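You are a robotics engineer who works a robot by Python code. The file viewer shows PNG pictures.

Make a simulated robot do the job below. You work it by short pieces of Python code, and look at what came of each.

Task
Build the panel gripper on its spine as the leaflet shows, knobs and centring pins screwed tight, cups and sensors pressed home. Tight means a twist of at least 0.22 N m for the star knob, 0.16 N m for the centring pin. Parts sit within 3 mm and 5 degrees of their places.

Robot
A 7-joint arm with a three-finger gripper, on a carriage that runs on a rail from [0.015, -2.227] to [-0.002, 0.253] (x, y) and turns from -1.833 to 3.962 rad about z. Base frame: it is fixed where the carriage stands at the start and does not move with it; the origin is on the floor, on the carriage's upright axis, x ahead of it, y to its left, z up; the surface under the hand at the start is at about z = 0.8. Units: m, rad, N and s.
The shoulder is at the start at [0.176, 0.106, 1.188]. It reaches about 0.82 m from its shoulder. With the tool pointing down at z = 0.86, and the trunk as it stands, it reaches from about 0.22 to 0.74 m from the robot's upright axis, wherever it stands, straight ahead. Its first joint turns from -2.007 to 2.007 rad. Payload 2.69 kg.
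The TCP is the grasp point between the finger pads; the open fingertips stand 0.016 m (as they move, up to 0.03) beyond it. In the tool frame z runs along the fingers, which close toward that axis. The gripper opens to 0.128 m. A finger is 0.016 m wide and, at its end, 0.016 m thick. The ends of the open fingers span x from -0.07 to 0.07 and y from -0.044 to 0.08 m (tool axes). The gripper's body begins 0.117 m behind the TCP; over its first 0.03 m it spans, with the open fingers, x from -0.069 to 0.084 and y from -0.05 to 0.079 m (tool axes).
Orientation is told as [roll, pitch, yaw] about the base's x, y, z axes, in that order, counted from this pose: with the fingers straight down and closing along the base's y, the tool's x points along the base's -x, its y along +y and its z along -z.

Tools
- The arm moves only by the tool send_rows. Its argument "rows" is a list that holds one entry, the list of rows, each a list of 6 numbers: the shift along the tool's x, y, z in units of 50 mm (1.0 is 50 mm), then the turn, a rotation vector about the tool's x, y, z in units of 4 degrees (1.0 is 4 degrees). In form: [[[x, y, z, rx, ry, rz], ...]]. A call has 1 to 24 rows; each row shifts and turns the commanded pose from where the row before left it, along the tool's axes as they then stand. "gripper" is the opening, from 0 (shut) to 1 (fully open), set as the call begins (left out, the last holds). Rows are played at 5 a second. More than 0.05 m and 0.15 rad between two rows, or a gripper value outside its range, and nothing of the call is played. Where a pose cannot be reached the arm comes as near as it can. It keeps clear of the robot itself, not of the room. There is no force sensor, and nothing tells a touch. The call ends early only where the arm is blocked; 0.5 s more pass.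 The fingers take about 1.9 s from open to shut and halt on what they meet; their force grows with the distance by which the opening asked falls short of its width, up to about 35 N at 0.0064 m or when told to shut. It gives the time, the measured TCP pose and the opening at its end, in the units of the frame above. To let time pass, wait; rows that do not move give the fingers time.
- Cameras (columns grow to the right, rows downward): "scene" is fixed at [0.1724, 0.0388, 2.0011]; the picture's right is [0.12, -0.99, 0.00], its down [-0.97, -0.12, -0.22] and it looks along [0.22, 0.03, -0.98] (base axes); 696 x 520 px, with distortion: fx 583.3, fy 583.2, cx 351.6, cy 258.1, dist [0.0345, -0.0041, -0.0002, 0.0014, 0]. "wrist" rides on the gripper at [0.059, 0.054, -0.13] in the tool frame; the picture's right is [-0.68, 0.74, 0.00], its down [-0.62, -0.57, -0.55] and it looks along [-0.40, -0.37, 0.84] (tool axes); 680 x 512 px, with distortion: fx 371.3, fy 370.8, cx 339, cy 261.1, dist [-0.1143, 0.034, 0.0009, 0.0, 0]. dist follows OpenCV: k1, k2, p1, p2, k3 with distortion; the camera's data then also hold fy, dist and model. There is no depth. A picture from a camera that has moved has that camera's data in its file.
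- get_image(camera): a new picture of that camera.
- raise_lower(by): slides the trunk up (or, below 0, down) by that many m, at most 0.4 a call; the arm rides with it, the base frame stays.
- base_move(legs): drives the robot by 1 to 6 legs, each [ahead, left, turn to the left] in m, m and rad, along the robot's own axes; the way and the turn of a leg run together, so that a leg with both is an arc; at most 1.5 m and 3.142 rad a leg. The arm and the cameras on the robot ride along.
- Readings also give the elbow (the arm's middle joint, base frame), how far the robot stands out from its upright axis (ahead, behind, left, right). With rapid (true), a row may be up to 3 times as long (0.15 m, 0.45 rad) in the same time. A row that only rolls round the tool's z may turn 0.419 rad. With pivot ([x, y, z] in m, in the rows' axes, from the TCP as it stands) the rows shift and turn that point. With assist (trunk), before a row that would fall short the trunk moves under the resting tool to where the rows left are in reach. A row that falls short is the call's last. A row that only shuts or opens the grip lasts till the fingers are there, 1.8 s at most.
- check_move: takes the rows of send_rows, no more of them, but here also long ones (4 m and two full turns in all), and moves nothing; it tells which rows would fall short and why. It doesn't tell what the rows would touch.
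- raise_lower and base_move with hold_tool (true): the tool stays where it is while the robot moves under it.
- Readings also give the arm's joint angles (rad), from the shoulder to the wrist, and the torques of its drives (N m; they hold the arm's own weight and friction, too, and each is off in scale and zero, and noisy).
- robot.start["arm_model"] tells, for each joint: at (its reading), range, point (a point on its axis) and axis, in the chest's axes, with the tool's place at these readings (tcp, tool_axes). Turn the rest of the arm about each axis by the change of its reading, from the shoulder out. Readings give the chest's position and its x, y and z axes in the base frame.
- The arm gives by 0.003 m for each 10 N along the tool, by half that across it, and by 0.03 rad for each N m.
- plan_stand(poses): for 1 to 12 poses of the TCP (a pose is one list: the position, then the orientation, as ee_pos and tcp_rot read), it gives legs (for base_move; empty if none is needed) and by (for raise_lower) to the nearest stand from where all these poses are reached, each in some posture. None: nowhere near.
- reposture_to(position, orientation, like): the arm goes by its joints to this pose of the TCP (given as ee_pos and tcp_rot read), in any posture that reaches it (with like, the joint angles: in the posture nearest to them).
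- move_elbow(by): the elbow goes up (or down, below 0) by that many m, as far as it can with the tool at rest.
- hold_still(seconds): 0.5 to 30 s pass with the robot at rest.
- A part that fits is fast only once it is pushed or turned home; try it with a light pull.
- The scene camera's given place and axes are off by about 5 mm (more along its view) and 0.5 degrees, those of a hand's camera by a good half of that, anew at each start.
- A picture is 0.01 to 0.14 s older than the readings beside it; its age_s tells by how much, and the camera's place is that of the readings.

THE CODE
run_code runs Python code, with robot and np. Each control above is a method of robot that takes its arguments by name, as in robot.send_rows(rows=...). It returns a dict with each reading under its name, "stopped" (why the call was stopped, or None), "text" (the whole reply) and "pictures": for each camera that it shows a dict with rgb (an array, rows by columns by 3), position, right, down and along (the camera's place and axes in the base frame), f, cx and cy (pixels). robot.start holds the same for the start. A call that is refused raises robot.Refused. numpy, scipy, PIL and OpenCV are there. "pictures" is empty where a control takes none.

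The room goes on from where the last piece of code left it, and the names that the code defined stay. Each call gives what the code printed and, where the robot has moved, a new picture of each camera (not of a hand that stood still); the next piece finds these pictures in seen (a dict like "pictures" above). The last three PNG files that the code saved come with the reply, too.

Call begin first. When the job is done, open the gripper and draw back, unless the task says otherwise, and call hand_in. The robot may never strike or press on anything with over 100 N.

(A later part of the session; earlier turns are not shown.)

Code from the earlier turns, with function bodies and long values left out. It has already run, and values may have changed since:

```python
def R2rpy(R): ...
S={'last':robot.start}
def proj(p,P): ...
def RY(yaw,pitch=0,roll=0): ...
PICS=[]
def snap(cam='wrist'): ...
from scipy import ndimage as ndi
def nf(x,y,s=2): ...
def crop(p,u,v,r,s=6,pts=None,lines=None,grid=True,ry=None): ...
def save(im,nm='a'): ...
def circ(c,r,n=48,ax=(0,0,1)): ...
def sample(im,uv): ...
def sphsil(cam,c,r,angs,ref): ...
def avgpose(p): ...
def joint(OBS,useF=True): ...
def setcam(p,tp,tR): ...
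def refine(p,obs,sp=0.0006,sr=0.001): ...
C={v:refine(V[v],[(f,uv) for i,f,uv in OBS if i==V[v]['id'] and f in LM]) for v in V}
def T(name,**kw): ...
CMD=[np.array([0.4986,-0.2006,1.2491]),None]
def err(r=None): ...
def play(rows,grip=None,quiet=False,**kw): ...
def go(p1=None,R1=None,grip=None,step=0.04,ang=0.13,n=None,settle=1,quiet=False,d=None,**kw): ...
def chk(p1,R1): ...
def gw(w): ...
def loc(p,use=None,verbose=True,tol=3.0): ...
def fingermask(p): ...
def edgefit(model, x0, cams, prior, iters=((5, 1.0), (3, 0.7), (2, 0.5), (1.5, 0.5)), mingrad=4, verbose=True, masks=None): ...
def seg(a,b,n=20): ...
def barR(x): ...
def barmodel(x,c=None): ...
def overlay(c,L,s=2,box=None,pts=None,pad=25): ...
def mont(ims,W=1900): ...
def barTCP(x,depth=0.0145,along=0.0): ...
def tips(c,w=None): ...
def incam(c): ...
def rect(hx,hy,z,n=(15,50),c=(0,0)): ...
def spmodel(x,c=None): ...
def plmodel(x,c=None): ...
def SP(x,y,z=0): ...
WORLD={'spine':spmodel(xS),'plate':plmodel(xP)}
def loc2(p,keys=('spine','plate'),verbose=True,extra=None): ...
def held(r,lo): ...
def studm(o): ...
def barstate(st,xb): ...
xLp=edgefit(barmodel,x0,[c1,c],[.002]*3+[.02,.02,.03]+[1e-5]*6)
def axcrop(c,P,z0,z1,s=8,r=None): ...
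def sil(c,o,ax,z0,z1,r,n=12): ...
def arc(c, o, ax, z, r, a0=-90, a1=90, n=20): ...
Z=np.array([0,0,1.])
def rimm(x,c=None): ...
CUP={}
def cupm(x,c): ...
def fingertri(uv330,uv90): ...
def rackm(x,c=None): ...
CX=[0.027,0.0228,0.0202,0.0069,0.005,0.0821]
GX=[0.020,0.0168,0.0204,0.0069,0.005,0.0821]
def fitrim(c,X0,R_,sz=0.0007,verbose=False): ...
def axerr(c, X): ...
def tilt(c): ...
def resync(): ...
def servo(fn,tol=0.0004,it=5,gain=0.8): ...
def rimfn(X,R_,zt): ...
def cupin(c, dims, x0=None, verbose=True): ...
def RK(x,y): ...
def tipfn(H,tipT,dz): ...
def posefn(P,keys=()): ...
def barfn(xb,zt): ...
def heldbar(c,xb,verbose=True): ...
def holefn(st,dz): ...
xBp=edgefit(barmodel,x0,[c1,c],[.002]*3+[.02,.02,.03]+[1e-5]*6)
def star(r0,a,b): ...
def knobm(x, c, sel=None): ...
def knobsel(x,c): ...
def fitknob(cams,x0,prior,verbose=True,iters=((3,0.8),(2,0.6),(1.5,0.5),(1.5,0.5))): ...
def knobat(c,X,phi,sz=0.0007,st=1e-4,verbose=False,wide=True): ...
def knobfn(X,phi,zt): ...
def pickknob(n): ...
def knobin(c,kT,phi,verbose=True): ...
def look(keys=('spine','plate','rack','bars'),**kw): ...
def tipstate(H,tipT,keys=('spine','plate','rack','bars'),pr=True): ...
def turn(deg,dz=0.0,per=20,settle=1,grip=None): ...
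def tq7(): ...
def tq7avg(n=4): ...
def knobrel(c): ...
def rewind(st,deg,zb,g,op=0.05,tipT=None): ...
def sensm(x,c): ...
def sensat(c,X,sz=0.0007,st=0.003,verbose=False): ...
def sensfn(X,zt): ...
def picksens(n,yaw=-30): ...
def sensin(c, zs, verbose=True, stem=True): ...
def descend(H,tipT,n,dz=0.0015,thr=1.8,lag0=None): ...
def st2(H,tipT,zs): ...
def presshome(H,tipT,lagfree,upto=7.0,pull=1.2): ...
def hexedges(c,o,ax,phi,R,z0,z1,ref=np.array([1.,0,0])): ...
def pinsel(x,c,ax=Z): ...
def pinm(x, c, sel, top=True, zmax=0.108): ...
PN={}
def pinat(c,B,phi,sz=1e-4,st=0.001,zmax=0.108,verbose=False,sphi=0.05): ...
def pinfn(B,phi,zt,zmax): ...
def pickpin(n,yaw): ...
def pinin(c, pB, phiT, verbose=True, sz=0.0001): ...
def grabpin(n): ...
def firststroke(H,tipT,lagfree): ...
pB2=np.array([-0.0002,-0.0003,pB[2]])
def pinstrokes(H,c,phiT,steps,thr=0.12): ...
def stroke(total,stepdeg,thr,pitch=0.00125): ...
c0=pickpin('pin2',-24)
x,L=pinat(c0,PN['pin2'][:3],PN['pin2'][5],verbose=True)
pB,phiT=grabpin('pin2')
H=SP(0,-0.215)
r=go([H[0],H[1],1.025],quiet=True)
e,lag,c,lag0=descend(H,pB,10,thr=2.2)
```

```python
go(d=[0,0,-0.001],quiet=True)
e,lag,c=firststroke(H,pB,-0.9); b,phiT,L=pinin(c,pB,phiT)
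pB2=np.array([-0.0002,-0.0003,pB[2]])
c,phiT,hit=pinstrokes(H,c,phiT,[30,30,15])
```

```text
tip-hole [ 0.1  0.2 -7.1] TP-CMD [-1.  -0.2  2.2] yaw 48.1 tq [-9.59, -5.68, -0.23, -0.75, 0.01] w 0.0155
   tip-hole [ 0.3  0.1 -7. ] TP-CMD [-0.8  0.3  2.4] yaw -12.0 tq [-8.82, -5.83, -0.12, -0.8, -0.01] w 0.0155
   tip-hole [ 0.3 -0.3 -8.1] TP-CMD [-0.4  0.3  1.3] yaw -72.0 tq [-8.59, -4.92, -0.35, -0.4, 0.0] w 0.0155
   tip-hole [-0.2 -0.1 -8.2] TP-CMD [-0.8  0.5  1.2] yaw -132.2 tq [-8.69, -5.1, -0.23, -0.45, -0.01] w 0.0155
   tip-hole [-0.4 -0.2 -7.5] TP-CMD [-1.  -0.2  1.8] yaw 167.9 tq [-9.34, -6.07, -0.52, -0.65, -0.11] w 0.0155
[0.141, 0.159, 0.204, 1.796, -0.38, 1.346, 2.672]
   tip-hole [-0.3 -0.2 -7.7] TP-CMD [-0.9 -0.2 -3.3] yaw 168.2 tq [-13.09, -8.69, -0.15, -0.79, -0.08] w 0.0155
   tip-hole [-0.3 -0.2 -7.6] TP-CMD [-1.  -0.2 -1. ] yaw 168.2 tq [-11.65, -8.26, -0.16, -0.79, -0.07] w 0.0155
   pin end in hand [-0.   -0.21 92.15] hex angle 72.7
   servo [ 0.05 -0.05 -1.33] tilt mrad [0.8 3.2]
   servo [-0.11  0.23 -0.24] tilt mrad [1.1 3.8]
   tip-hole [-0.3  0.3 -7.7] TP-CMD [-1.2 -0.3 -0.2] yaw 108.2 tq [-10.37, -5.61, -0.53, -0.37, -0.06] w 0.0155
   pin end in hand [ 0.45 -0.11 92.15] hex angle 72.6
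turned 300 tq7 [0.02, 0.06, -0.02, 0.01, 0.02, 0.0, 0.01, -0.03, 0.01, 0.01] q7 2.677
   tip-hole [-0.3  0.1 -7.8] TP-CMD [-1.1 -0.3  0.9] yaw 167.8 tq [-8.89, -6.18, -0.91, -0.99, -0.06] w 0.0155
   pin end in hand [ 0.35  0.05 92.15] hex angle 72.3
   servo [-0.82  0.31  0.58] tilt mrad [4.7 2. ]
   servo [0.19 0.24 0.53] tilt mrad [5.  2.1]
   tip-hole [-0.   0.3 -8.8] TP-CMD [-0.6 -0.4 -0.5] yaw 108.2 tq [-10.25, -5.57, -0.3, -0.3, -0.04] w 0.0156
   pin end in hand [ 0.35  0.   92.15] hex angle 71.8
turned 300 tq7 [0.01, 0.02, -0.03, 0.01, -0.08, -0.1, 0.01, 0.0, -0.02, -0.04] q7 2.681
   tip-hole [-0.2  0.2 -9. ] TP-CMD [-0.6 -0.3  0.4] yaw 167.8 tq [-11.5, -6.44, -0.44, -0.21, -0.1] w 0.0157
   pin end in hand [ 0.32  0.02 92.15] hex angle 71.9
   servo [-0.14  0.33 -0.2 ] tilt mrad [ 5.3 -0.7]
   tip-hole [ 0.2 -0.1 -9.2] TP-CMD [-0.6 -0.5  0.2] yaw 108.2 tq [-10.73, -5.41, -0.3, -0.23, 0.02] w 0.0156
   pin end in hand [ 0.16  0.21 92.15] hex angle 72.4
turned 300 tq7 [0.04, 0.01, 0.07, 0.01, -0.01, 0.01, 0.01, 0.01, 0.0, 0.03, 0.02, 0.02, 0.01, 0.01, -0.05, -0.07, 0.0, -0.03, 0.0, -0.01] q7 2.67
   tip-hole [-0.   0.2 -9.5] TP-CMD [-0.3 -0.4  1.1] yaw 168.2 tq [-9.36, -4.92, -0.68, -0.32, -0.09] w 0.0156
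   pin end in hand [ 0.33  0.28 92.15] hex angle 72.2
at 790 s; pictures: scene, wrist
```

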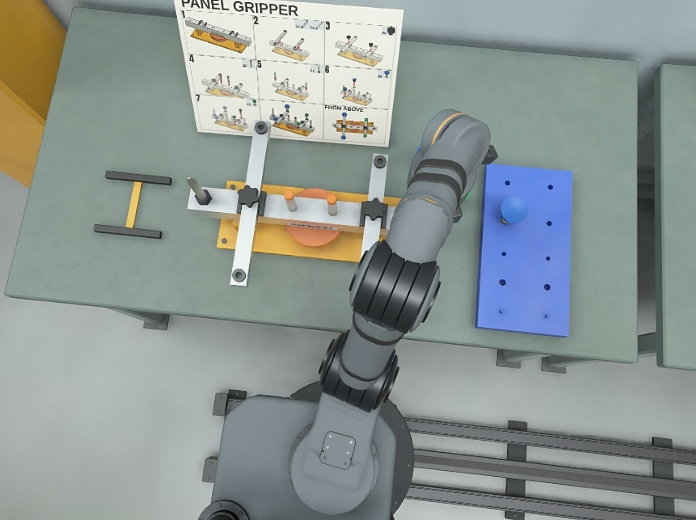

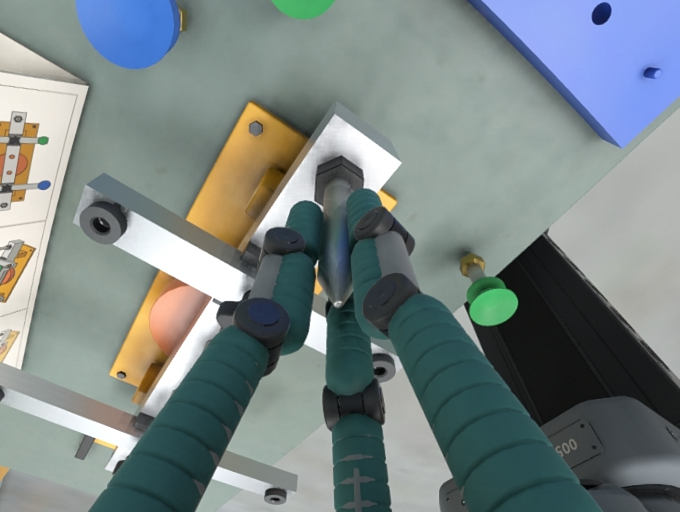

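```python
def pintip(c,H,z0):
    # bright tip spot: intersect its ray with the vertical axis through H
    u,v=proj(c,H+[0,0,z0]); u0,v0=int(u)-8,int(v)-14
    g=c['rgb'][v0:v0+28,u0:u0+17].astype(float).min(2); g=ndi.gaussian_filter(g,1.0); m=g>g.max()*0.8
    lab,n=ndi.label(m); m=lab==lab[np.unravel_index(g.argmax(),g.shape)]; yy,xx=np.nonzero(m); uv=np.array([u0+xx.mean(),v0+yy.mean()])
    zs_=np.linspace(z0-0.015,z0+0.015,301); d=np.linalg.norm(proj(c,H+np.outer(zs_,Z))-uv,axis=1); return round(zs_[d.argmin()]*1000,1),uv.round(1),round(d.min(),1)
for i in range(396,len(PICS)):
    if PICS[i]['grip']<0.017:
        cc=loc2(PICS[i],keys=('spine','plate','rack','bars'),verbose=False); print(i,round(np.degrees(R2rpy(cc['TR'])[2])),pintip(cc,H,0.117))
print('left pin final',pintip(loc2(PICS[371],keys=('spine','plate','rack','bars'),verbose=False),SP(0,0.215),0.114))
e,lag,c=rewind(H,305,-0.0105,0.0,op=0.03,tipT=pB2); print(pintip(c,H,0.116)); print(S['last']['joint angles'])
d,hit=stroke(312,8,0.27,pitch=0.0014); e,lag,c=tipstate(H,pB2); print(pintip(c,H,0.115))
```

```text
396 108 (np.float64(118.1), array([339.3, 304. ]), np.float64(2.3))
397 108 (np.float64(117.7), array([339. , 303.7]), np.float64(1.7))
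398 48 (np.float64(118.1), array([338.8, 303.2]), np.float64(0.1))
399 -12 (np.float64(118.8), array([336.7, 303.8]), np.float64(1.7))
400 -72 (np.float64(118.1), array([337.2, 304.4]), np.float64(0.5))
401 -132 (np.float64(118.6), array([338.7, 304.4]), np.float64(0.8))
402 168 (np.float64(119.4), array([337.2, 304.8]), np.float64(1.3))
403 168 (np.float64(119.1), array([337. , 304.9]), np.float64(0.8))
404 168 (np.float64(119.4), array([336.9, 305. ]), np.float64(0.8))
407 108 (np.float64(116.6), array([338.5, 302. ]), np.float64(1.7))
408 168 (np.float64(118.3), array([336.6, 304. ]), np.float64(1.0))
411 108 (np.float64(115.2), array([338. , 301.5]), np.float64(1.8))
412 168 (np.float64(117.4), array([336.9, 303.8]), np.float64(1.2))
414 108 (np.float64(114.7), array([337.5, 301.2]), np.float64(1.2))
415 168 (np.float64(116.1), array([336.9, 302.9]), np.float64(1.0))
left pin final (np.float64(113.6), array([335.2, 304.9]), np.float64(0.1))
   servo [0.66 0.54 0.06] tilt mrad [ 0.3 -3.2]
   servo [0.46 0.48 0.2 ] tilt mrad [ 0.4 -3. ]
   servo [-0.62  0.3   0.35] tilt mrad [-0.4 -3. ]
   servo [-0.43 -0.64  0.2 ] tilt mrad [ 0.1 -2.9]
   tip-hole [ -0.1  -0.1 -10.8] TP-CMD [-0.8 -1.1 -0.6] yaw 113.1 tq [-10.35, -5.31, 0.4, 0.18, -0.03] w 0.0158
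(np.float64(114.1), array([337.9, 301.6]), np.float64(1.5))
[0.745, -0.723, 0.297, 1.672, -0.401, 1.391, -2.391]
turned 288 tq7 [-0.06, -0.02, 0.02, 0.0, -0.01, 0.01, 0.03, 0.01, 0.04, 0.01, 0.03, -0.05, 0.02, -0.06, 0.04, 0.05, 0.01, 0.01, 0.03, 0.02, 0.06, 0.02, -0.02, 0.0, 0.03, -0.01, 0.07, 0.16, 0.14, 0.24, 0.26, 0.2, 0.21, 0.27, 0.22, 0.29] q7 2.391
   tip-hole [-0.2 -0.1 -9.5] TP-CMD [-0.6 -1.   1.8] yaw -174.2 tq [-10.75, -5.52, 0.36, 0.57, 0.29] w 0.0155
(np.float64(115.4), array([336.3, 300.4]), np.float64(1.3))
at 818 s; pictures: scene, wrist
```

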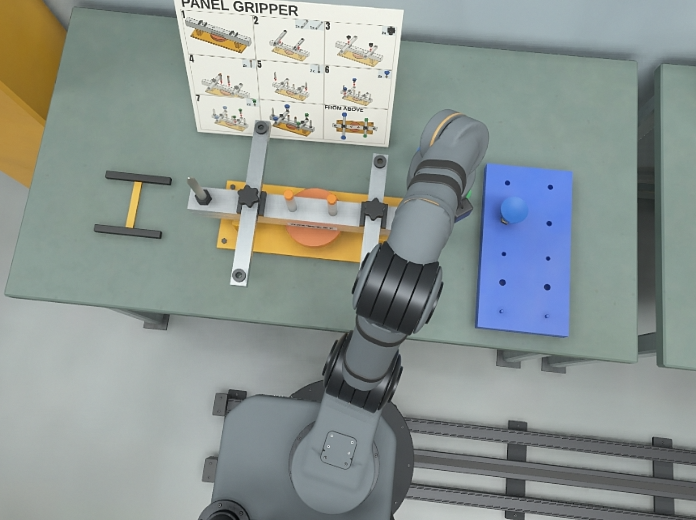

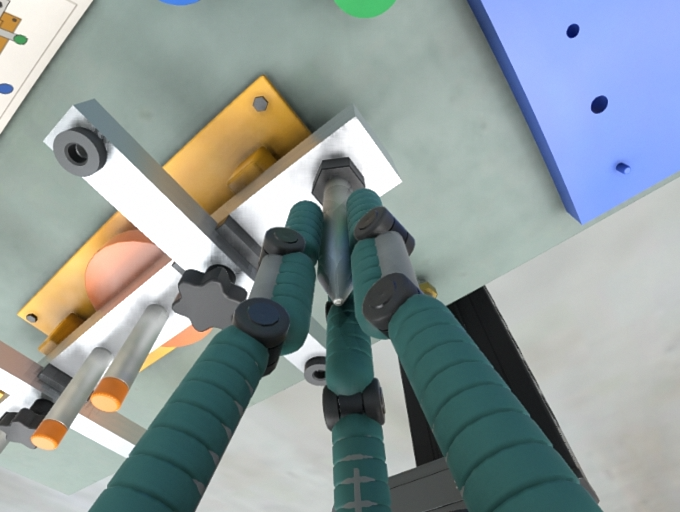

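```python
def hexangle(c,H):
    best=None
    for ph in np.radians([0,12,24,36,48]):
        x,L=pinat(c,H-[0,0,0.0132],ph,zmax=0.09,sphi=0.2)
        uv=np.vstack([proj(c,l) for l in L[:-2]]); g=np.linalg.norm(np.gradient(ndi.gaussian_filter(c['rgb'].astype(float).mean(2),0.8)),axis=0)
        sc=np.median(ndi.map_coordinates(g,[uv[:,1],uv[:,0]],order=1))
        if best is None or sc>best[0]: best=(sc,x,L)
    return best[1],best[2]
go(grip=gw(0.042),settle=2,quiet=True); turn(-150,per=22); c=look(); x,L=hexangle(c,H); print(x[:3]-H,np.degrees(x[5]))
save(overlay(c,L,6,pad=30))
```

```text
loc2 422 dev [-0.  -0.3  1.1 -0.1  0.   0.3] TP [ 0.5205 -0.0686  0.986 ] TP-CMD [-0.3 -0.4  2.4] rot [-0.2  0.   8.9]
[ 0.     -0.0003 -0.0132] 0.06441339712569438
at 822 s; pictures: scene, wrist, a.png
```

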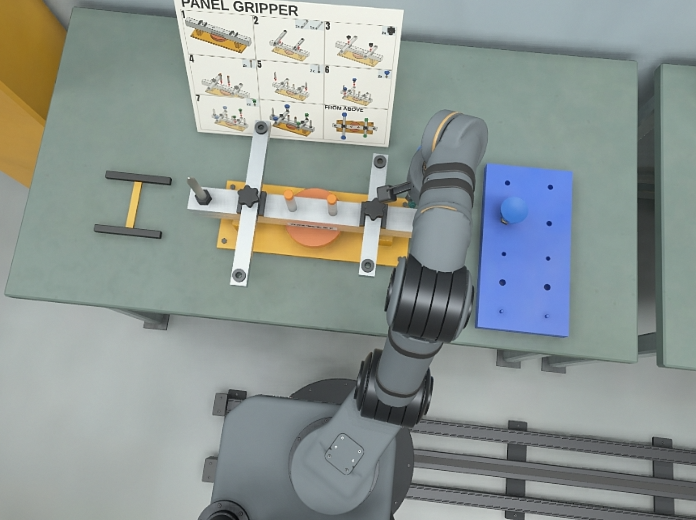

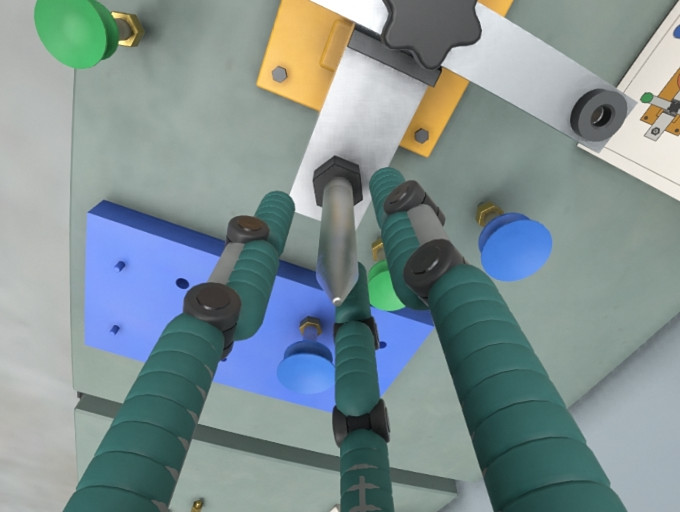

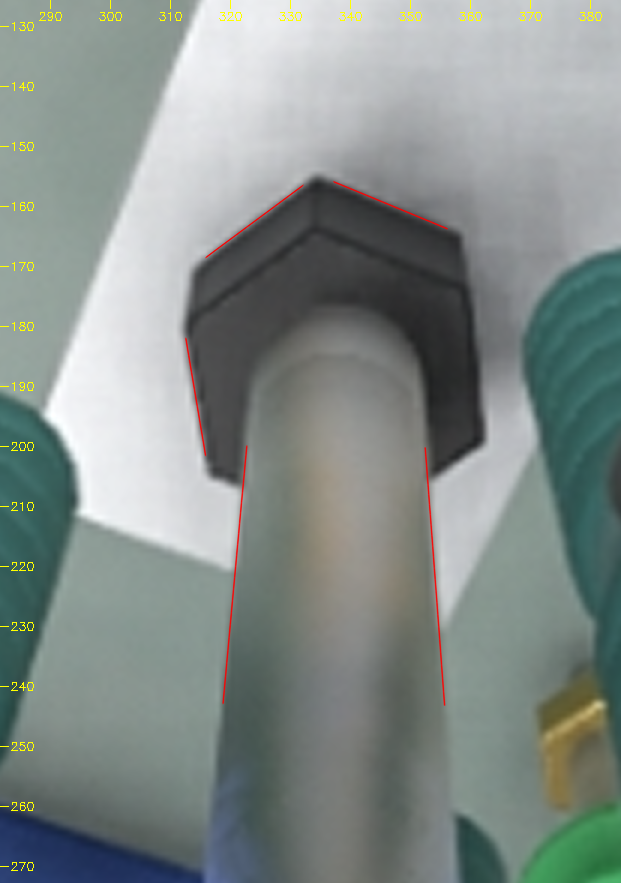

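```python
def hextight(H,phi,target=0.30):
    yw=(np.degrees(phi)+30)%60-30
    go(R1=RY(yw),grip=gw(0.042),quiet=True)
    fT=np.array([-0.0002,-0.0003,0.030])
    c=look(verbose=False); e=H+[0,0,0.020]-(c['TP']+c['TR']@fT); go(d=e,step=0.008,quiet=True)
    c=servo(tipfn(H,fT,0.018),tol=0.001,it=2); go(d=[0,0,-0.0145],step=0.004,quiet=True)
    c=servo(tipfn(H,fT,0.003),tol=0.0006,it=4,gain=0.6)
    r=go(grip=0,settle=3); c=look(verbose=False); x,L=pinat(c,H-[0,0,0.0132],phi,zmax=0.06); print('hex',np.degrees(x[5]))
    for i in range(7):
        turn(3,per=8); t=tq7(); c=look(verbose=False); x,L=pinat(c,H-[0,0,0.0132],x[5],zmax=0.06)
        print('  tq',t,'hex',round(np.degrees(x[5]),1),'yaw',round(np.degrees(S['last']['tcp_rot'][2]),1),'w',S['last']['grip_width'])
        if t>target: break
    save(overlay(c,L,5,pad=50)); return c
c=hextight(H,x[5])
```

```text
servo [ 0.19 -0.31 -1.85] tilt mrad [-2.  -0.8]
   servo [ 0.05  0.58 -1.13] tilt mrad [-0.5 -1.3]
   servo [-1.    0.09 -1.72] tilt mrad [-1.8 -1.5]
   servo [ 0.06 -0.93 -0.82] tilt mrad [-0.5 -1.4]
   servo [-0.06  0.14 -0.78] tilt mrad [-0.5 -1. ]
t 828.4 pos [ 0.5209 -0.068   0.9352] rpy [-0.1  0.1  0.6] grip 0.0308 err mm [0.5 1.2 1. ] mrad [-1.  1.  9.] q [0.59, -0.503, 0.311, 1.874, -0.305, 1.122, -0.401]
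hex 1.2041332326109337
  tq 1.18 hex 1.5 yaw -0.1 w 0.0308
at 829 s; pictures: scene, wrist, a.png
```

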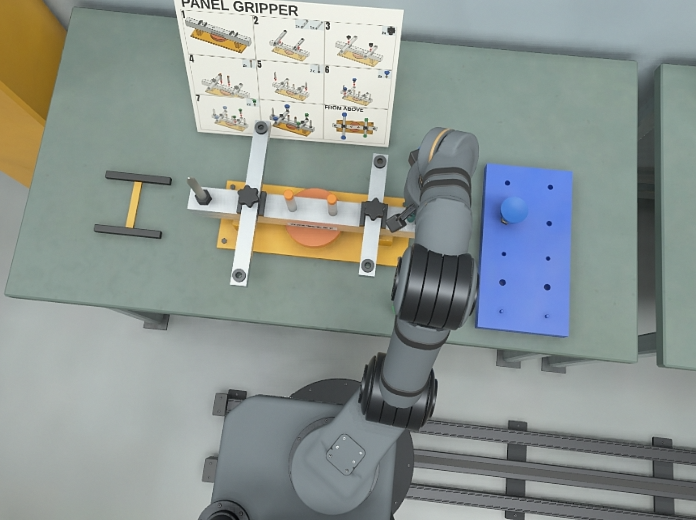

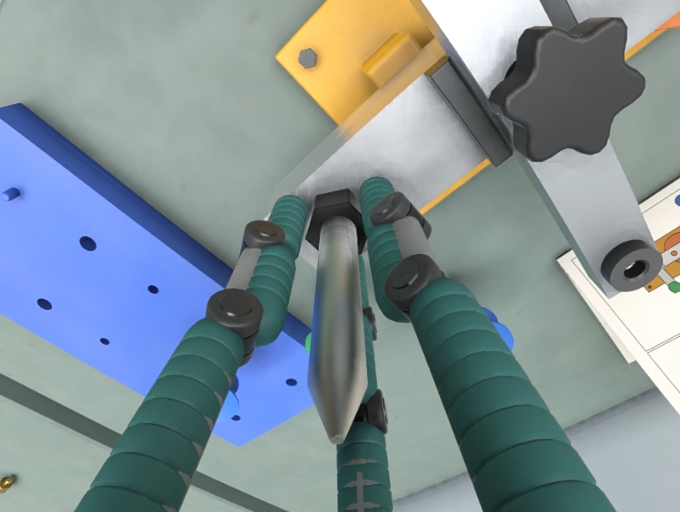

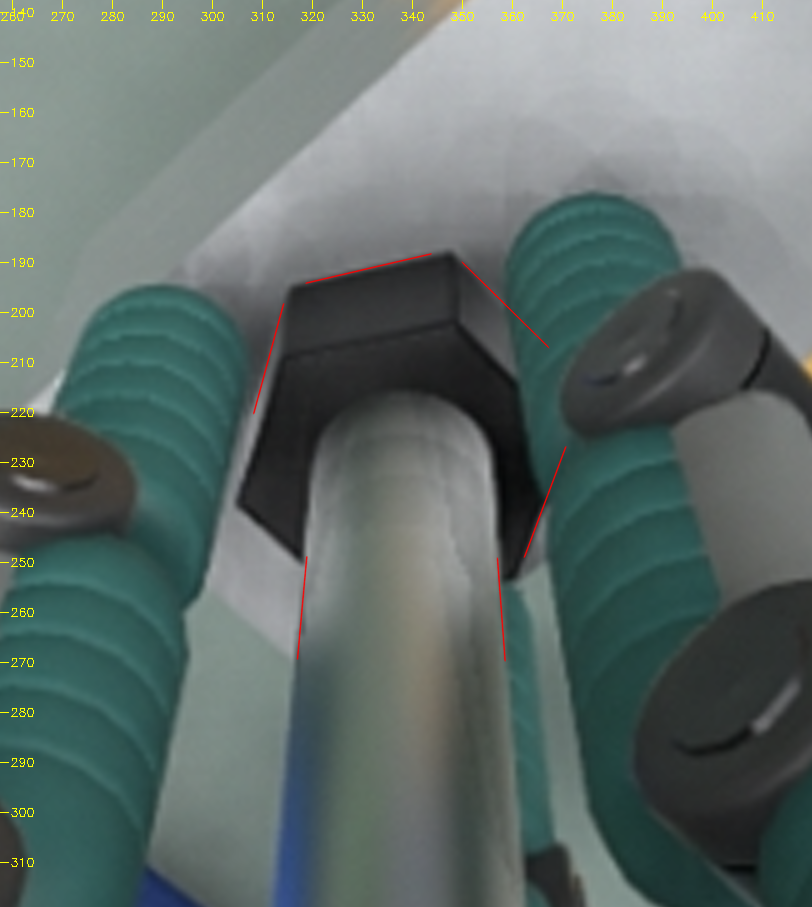

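```python
go(grip=gw(0.042),settle=2); c=look(); x,L=pinat(c,H-[0,0,0.0132],0.02,zmax=0.06,verbose=True); print(np.degrees(x[5]),x[:3]-H)
go(d=[0,0,0.06],step=0.006,quiet=True); go(d=[0,0,0.09],step=0.012,quiet=True); C['U5']=look()
x,L=pinat(C['U5'],H-[0,0,0.0132],0.02,verbose=True,st=0.02); print(np.degrees(x[5]),x[:3]-H); save(overlay(C['U5'],L,6,pad=30))
```

```text
t 830.0 pos [ 0.5212 -0.0683  0.9366] rpy [-0.2  0.1 -2.7] grip 0.0415 err mm [0.8 0.9 2.4] mrad [-3.  2.  4.] q [0.583, -0.492, 0.307, 1.874, -0.307, 1.126, -0.349]
loc2 431 dev [ 0.5 -1.7  0.9 -0.7 -0.7  0.3] TP [ 0.5204 -0.0692  0.9364] TP-CMD [-0.  -0.   2.2] rot [-1.3  0.6  5.5]
fit [ 0.5207 -0.0695  0.8896 -0.0005 -0.0001  0.0053  0.0156  0.0132  0.028   0.0079  0.127 ] sd [0.0001 0.0001 0.0001 0.0015 0.001  0.0139 0.     0.     0.     0.     0.    ] n 73 med px 0.3029257962178259
0.3033691508466454 [ 0.0002 -0.0002 -0.0132]
loc2 432 dev [ 0.  -2.2  1.1 -0.8 -0.5  0.6] TP [ 0.5199 -0.0688  1.0859] TP-CMD [-0.5  0.4  1.7] rot [-0.6  0.5  5. ]
fit [ 0.5209 -0.0696  0.8896 -0.0141  0.0136  0.0123  0.0156  0.0132  0.028   0.0079  0.127 ] sd [0.0002 0.0002 0.0001 0.0057 0.0058 0.0192 0.     0.     0.     0.     0.    ] n 79 med px 0.11065097078715745
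0.7074837223550957 [ 0.0005 -0.0003 -0.0132]
at 834 s; pictures: scene, wrist, a.png
```

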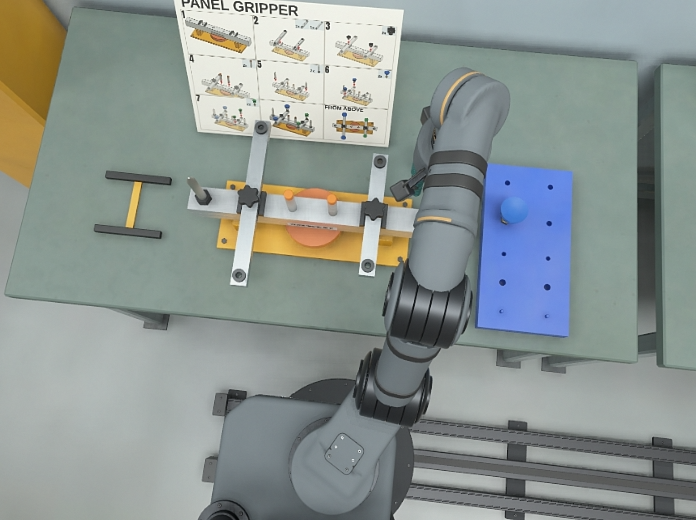

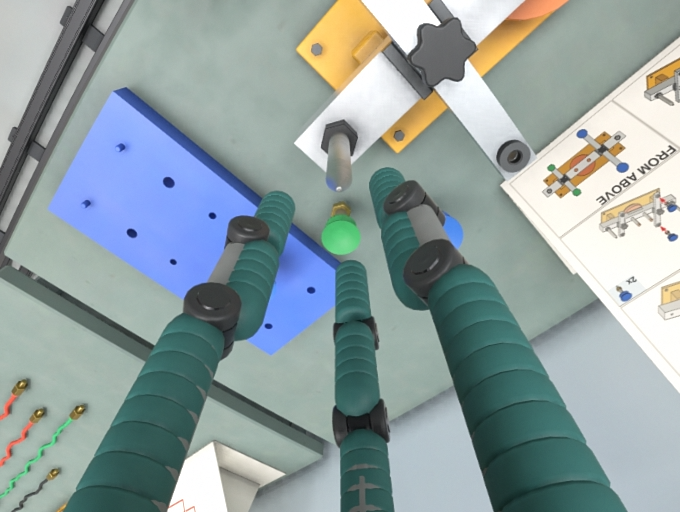

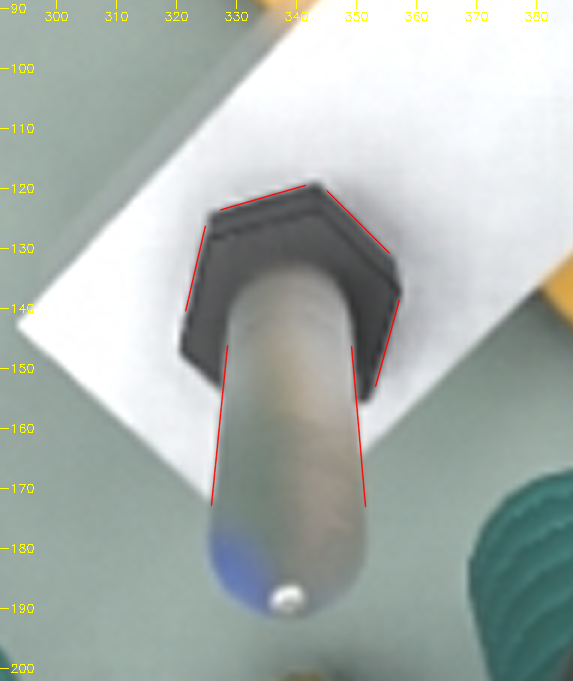

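```python
H=SP(0,0.215); pB2=np.array([-0.0002,-0.0003,0.0925])
go([0.50,0.15,1.11],RY(0),grip=gw(0.034),quiet=True); go([H[0],H[1],1.08],quiet=True); c=look(); x,L=hexangle(c,H); print('hex',np.degrees(x[5])); ph=x[5]
c=servo(tipfn(H,pB2,0.07),tol=0.001,it=3); go(d=[0,0,-0.082],step=0.008,quiet=True)
c=servo(tipfn(H,pB2,-0.0125),tol=0.0005,it=4,gain=0.6)
go(grip=0,settle=3,quiet=True); c=look(verbose=False); x,L=pinat(c,H-[0,0,0.0132],ph,zmax=0.06); print('hex',np.degrees(x[5]))
for i in range(5):
    turn(3,per=8); t=tq7(); c=look(verbose=False); x,L=pinat(c,H-[0,0,0.0132],x[5],zmax=0.06)
    print('  tq',t,'hex',round(np.degrees(x[5]),1),'yaw',round(np.degrees(S['last']['tcp_rot'][2]),1),'w',S['last']['grip_width'])
    if t>0.33: break
```

```text
loc2 433 dev [ 0.  -1.5  0.5 -1.2 -1.6  0.1] TP [0.5153 0.3596 1.08  ] TP-CMD [-2.  -1.1  0. ] rot [ 2.2 -3.3  5.2]
hex 34.382543785447645
   servo [  1.49   1.21 -14.75] tilt mrad [3.1 2.1]
   servo [ 1.38  0.95 -4.68] tilt mrad [3.4 1.4]
   servo [-0.39 -0.97 -0.51] tilt mrad [3.5 2.3]
   servo [ 0.72 -1.21  0.22] tilt mrad [2.9 1.5]
   servo [-0.46 -0.35  0.17] tilt mrad [3.1 2.8]
   servo [-0.62 -0.4  -1.04] tilt mrad [3.6 3. ]
   servo [-0.5  -0.49 -0.98] tilt mrad [3.1 2.6]
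hex 34.49057640474571
  tq 0.19 hex 34.9 yaw -2.3 w 0.0155
  tq 0.13 hex 35.0 yaw -5.6 w 0.0155
  tq 0.12 hex 35.5 yaw -8.5 w 0.0155
  tq 0.22 hex 35.2 yaw -11.2 w 0.0155
  tq 0.23 hex 35.7 yaw -14.3 w 0.0146
at 848 s; pictures: scene, wrist
```

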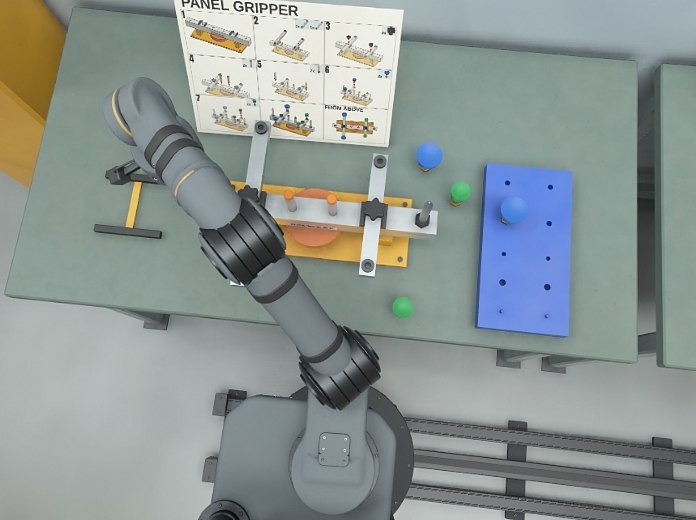

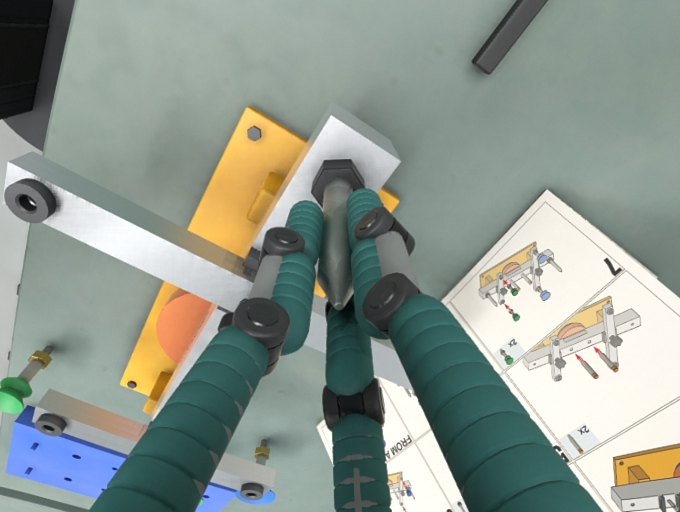

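```python
def hextight(H,phi,target=0.30):
    yw=(np.degrees(phi)+30)%60-30
    go(grip=gw(0.042),settle=2,quiet=True); go(R1=RY(yw),quiet=True)
    fT=np.array([-0.0002,-0.0003,0.030])
    c=look(verbose=False); e=H+[0,0,0.020]-(c['TP']+c['TR']@fT); go(d=e,step=0.008,quiet=True)
    c=servo(tipfn(H,fT,0.018),tol=0.001,it=2); go(d=[0,0,-0.0145],step=0.004,quiet=True)
    c=servo(tipfn(H,fT,0.0035),tol=0.0006,it=4,gain=0.6)
    r=go(grip=0,settle=3); c=look(verbose=False); x,L=pinat(c,H-[0,0,0.0132],phi,zmax=0.06); print('hex',np.degrees(x[5]),'tq',tq7())
    for i in range(30):
        turn(0.3,per=8); t=tq7(); c=look(verbose=False); x,L=pinat(c,H-[0,0,0.0132],x[5],zmax=0.06)
        print('  tq',t,'hex',round(np.degrees(x[5]),1),'yaw',round(np.degrees(S['last']['tcp_rot'][2]),1),'w',S['last']['grip_width'])
        if t>target: break
    go(grip=gw(0.042),settle=2,quiet=True)
    save(overlay(c,L,5,pad=50)); return c
c=hextight(H,np.radians(35))
```

```text
servo [-0.31  0.14 -1.53] tilt mrad [1.6 2. ]
   servo [ 0.72  0.24 -0.25] tilt mrad [2.1 2.2]
   servo [ 0.31  0.65 -0.6 ] tilt mrad [2.6 1.3]
   servo [ 0.57 -0.57 -0.84] tilt mrad [3.2 2.6]
   servo [ 0.36 -0.46  0.42] tilt mrad [2.6 1.4]
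t 855.5 pos [0.5184 0.362  0.9364] rpy [  0.   -0.1 -24.7] grip 0.0309 err mm [-1.2  0.4  1.2] mrad [-1. -2.  5.] q [0.009, -0.817, 0.658, 1.264, -0.415, 1.443, 0.826]
hex 35.7416222947093 tq 0.1
  tq 0.08 hex 35.9 yaw -24.7 w 0.0309
  tq 0.23 hex 35.9 yaw -24.7 w 0.0309
  tq 0.28 hex 35.3 yaw -25.1 w 0.0309
  tq 0.22 hex 35.4 yaw -25.1 w 0.0309
  tq 0.26 hex 34.9 yaw -25.6 w 0.0309
  tq 0.22 hex 34.4 yaw -26.4 w 0.0309
  tq 0.25 hex 34.0 yaw -26.4 w 0.0309
  tq 0.31 hex 33.6 yaw -26.8 w 0.0309
at 861 s; pictures: scene, wrist, a.png
```

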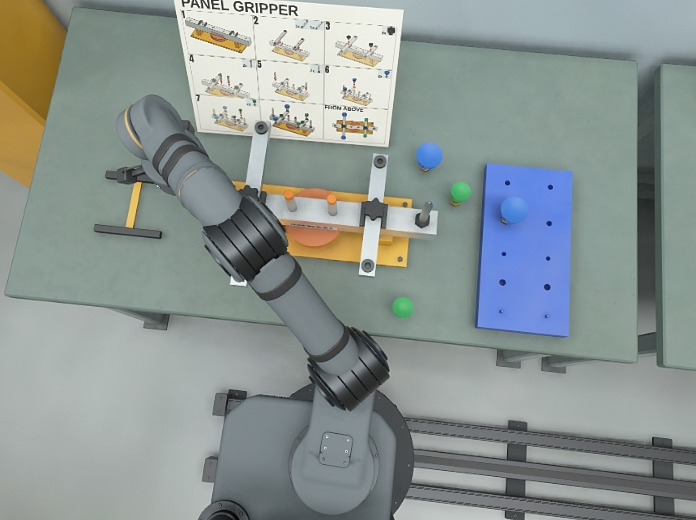

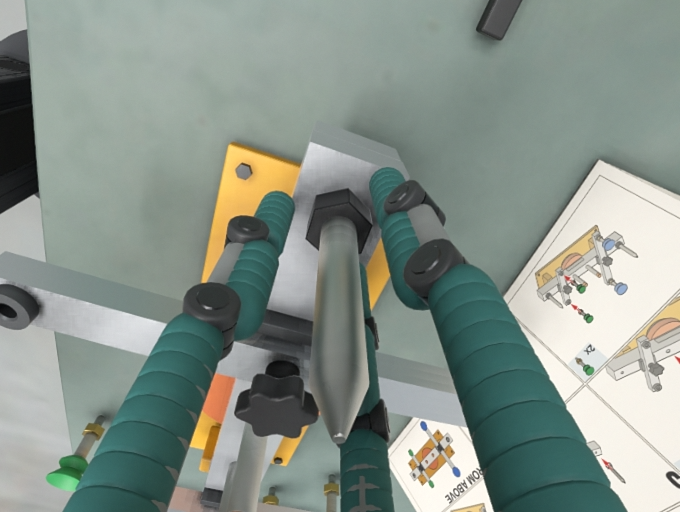

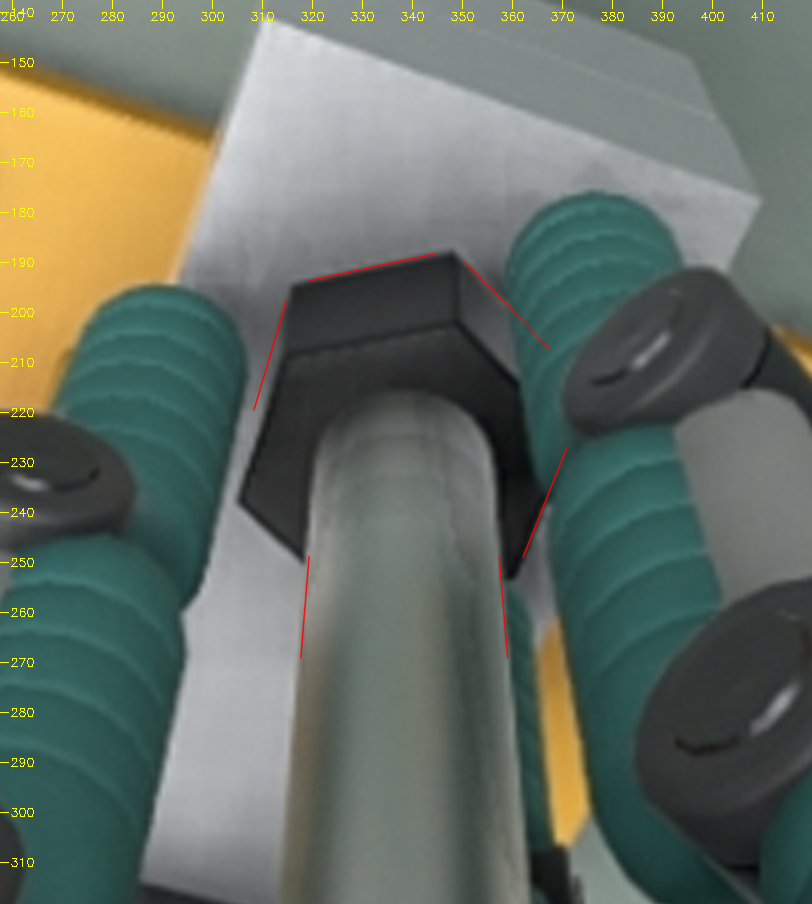

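```python
r=go(d=[0,0,0.06],step=0.006)
r=go(d=[0,0,0.11],step=0.012)
print(r['text'][:900])
import inspect
print(xLp,xBp,CUP,CX,GX)
print(WORLD.keys())
```

```text
t 863.1 pos [0.5177 0.362  0.9962] rpy [  0.1  -0.1 -27.2] grip 0.0419 err mm [-1.9  0.4  1. ] mrad [ 0. -1.  4.] q [-0.054, -0.738, 0.602, 1.11, -0.524, 1.714, 0.745]
t 865.7 pos [0.5184 0.3615 1.1052] rpy [  0.1   0.  -27.2] grip 0.0419 err mm [-1.2 -0.1 -0. ] mrad [ 1. -0.  4.] q [-0.443, -0.218, 0.616, 0.593, -0.983, 2.499, 0.154]
t: 865.7
ee_pos: [0.5184, 0.3615, 1.1052]
tcp_rot: [0.001, 0.0, -0.474]
grip_width: 0.0419
joint angles: [-0.443, -0.218, 0.616, 0.593, -0.983, 2.499, 0.154]
joint torques: [-0.53, -1.01, -13.18, -4.8, -0.14, -0.31, -0.01]
elbow: [0.356, 0.2349, 1.2697]
joints allow a turn about the tool's z of: [2.967, -3.142]
trunk travel left (down, up): [-0.675, 0.315]
robot x, y, heading: [0.0, 0.0487, -0.0]
stands out: [0.59, 0.219, 0.415, 2.486]
chest position: [-0.0002, 0.0485, 1.0568]
chest axes: [[1.0, 0.0, -0.0001], [0.0, 1.0, 0.0002], [0.0001, -0.0002, 1.0]]
[ 0.5183  0.2652  0.9233  0.0106 -0.0038  0.0122  0.1682  0.0303  0.0076  0.0125  0.15    0.0052] [ 0.5193  0.0257  0.9228 -0.0044 -0.007  -0.0047  0.1232  0.0303  0.0076  0.0125  0.105   0.0052] {'bN': array([0.4639, 0.0062, 0.8954, 0.027 ]), 'bF': array([ 0.6676, -0.0743,  0.8853,  0.0272]), 'gN': array([ 0.3495, -0.0497,  0.8855,  0.02  ]), 'gF': array([ 0.5971, -0.1438,  0.8854,  0.0199]), 'bR': array([ 0.5662, -0.2494,  0.8973])} [0.027, 0.0228, 0.0202, 0.0069, 0.005, 0.0821] [0.02, 0.0168, 0.0204, 0.0069, 0.005, 0.0821]
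dict_keys(['spine', 'plate', 'rack', 'bars'])
at 866 s; pictures: scene, wrist
```

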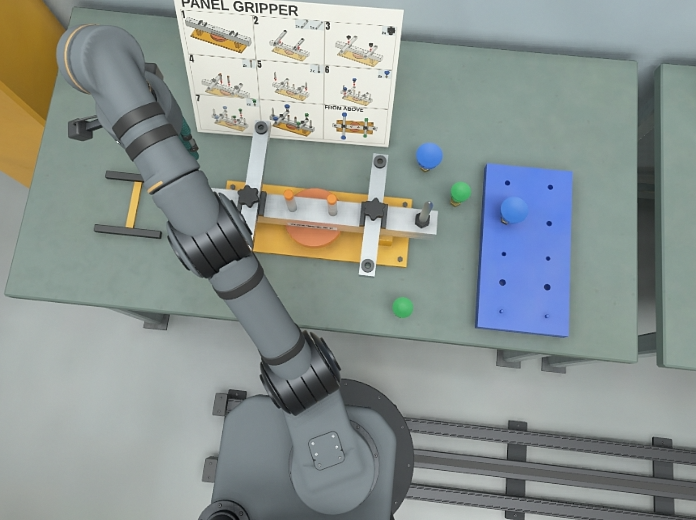

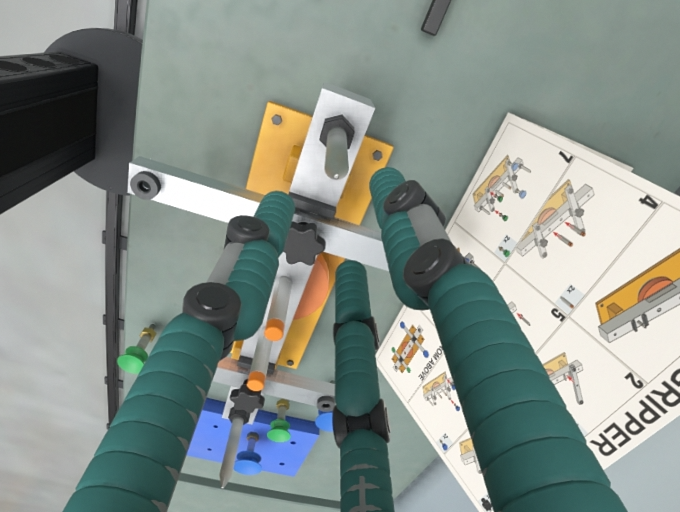

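```python
c=look()
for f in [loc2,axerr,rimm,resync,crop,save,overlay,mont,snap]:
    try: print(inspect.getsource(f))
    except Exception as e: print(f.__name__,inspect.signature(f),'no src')
print(type(WORLD['bars']), WORLD['bars'] if callable(WORLD['bars']) else len(WORLD['bars']))
def pose(p,yaw): return list(p)+[0,0,np.radians(yaw)]
P=[pose((0.668,0.267,1.01),-30),pose((0.668,0.267,1.13),-30),pose((0.368,0.264,1.01),-30),pose((0.6676,-0.0743,0.90),-30),pose((0.6676,-0.0743,1.13),-30),pose((0.5662,-0.2494,0.91),-30),pose((0.5662,-0.2494,1.13),-30)]
r=robot.plan_stand(poses=P); print(r['text'])
from PIL import Image
Image.fromarray(c['rgb']).crop((370,100,680,512)).resize((930,1236),Image.LANCZOS).rotate(-130,expand=True).save('a.png')
```

```text
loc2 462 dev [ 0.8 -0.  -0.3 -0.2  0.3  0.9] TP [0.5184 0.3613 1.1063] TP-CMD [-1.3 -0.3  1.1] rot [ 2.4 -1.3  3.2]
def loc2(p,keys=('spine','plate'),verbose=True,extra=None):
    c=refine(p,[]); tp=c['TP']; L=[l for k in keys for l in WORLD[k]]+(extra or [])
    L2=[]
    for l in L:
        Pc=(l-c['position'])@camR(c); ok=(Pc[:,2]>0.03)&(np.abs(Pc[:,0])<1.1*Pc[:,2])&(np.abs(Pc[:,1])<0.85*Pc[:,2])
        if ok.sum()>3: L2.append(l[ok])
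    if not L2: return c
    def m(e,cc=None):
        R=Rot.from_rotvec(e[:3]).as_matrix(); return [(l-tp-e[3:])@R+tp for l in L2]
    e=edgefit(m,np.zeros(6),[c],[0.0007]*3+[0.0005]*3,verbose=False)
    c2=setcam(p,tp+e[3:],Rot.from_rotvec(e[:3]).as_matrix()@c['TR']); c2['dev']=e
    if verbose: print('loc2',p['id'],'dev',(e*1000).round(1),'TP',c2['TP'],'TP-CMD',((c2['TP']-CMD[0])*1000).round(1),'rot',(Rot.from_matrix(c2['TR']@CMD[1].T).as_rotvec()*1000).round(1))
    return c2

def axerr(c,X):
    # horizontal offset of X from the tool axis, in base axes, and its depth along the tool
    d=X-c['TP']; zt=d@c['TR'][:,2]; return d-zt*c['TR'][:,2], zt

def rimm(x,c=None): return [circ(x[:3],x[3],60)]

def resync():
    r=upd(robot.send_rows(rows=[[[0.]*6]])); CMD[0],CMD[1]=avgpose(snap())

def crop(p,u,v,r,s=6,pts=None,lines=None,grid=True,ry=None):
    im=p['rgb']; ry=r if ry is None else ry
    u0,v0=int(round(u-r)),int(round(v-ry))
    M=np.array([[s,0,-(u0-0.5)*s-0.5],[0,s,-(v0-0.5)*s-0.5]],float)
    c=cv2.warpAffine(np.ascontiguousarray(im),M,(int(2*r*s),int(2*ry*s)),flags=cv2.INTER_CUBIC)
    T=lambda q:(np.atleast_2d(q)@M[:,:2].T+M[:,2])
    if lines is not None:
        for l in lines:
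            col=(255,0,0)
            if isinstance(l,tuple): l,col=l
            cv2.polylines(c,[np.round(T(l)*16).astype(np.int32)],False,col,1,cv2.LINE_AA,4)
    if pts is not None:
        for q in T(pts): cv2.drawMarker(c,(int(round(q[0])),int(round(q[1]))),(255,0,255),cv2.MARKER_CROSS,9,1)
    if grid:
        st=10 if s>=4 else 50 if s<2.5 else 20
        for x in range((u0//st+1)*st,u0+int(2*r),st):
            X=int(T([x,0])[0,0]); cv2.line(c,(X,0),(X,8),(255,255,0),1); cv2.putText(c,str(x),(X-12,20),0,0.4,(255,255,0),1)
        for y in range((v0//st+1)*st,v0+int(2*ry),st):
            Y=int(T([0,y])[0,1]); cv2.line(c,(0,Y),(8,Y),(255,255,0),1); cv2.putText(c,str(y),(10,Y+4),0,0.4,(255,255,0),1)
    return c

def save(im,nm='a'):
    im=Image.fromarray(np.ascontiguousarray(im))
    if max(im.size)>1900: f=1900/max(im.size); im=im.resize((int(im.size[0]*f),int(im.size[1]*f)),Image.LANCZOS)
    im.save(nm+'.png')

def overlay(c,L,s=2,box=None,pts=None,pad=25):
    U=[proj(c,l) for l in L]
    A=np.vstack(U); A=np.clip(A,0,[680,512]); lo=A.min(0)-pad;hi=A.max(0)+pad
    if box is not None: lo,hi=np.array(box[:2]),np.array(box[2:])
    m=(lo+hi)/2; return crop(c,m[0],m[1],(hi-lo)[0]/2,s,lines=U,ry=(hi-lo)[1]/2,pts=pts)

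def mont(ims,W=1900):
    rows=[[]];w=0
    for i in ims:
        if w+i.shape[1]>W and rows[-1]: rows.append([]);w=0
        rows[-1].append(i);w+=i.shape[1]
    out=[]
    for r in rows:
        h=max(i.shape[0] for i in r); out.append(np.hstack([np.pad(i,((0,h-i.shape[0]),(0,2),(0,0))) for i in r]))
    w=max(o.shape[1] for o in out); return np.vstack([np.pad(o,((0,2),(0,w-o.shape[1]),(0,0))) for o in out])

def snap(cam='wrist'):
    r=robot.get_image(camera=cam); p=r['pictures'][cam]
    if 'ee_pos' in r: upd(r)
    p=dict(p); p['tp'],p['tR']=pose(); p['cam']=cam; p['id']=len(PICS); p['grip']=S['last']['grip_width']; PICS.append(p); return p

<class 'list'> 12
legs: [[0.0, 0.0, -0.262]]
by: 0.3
at 866 s; pictures: scene, wrist, a.png
```

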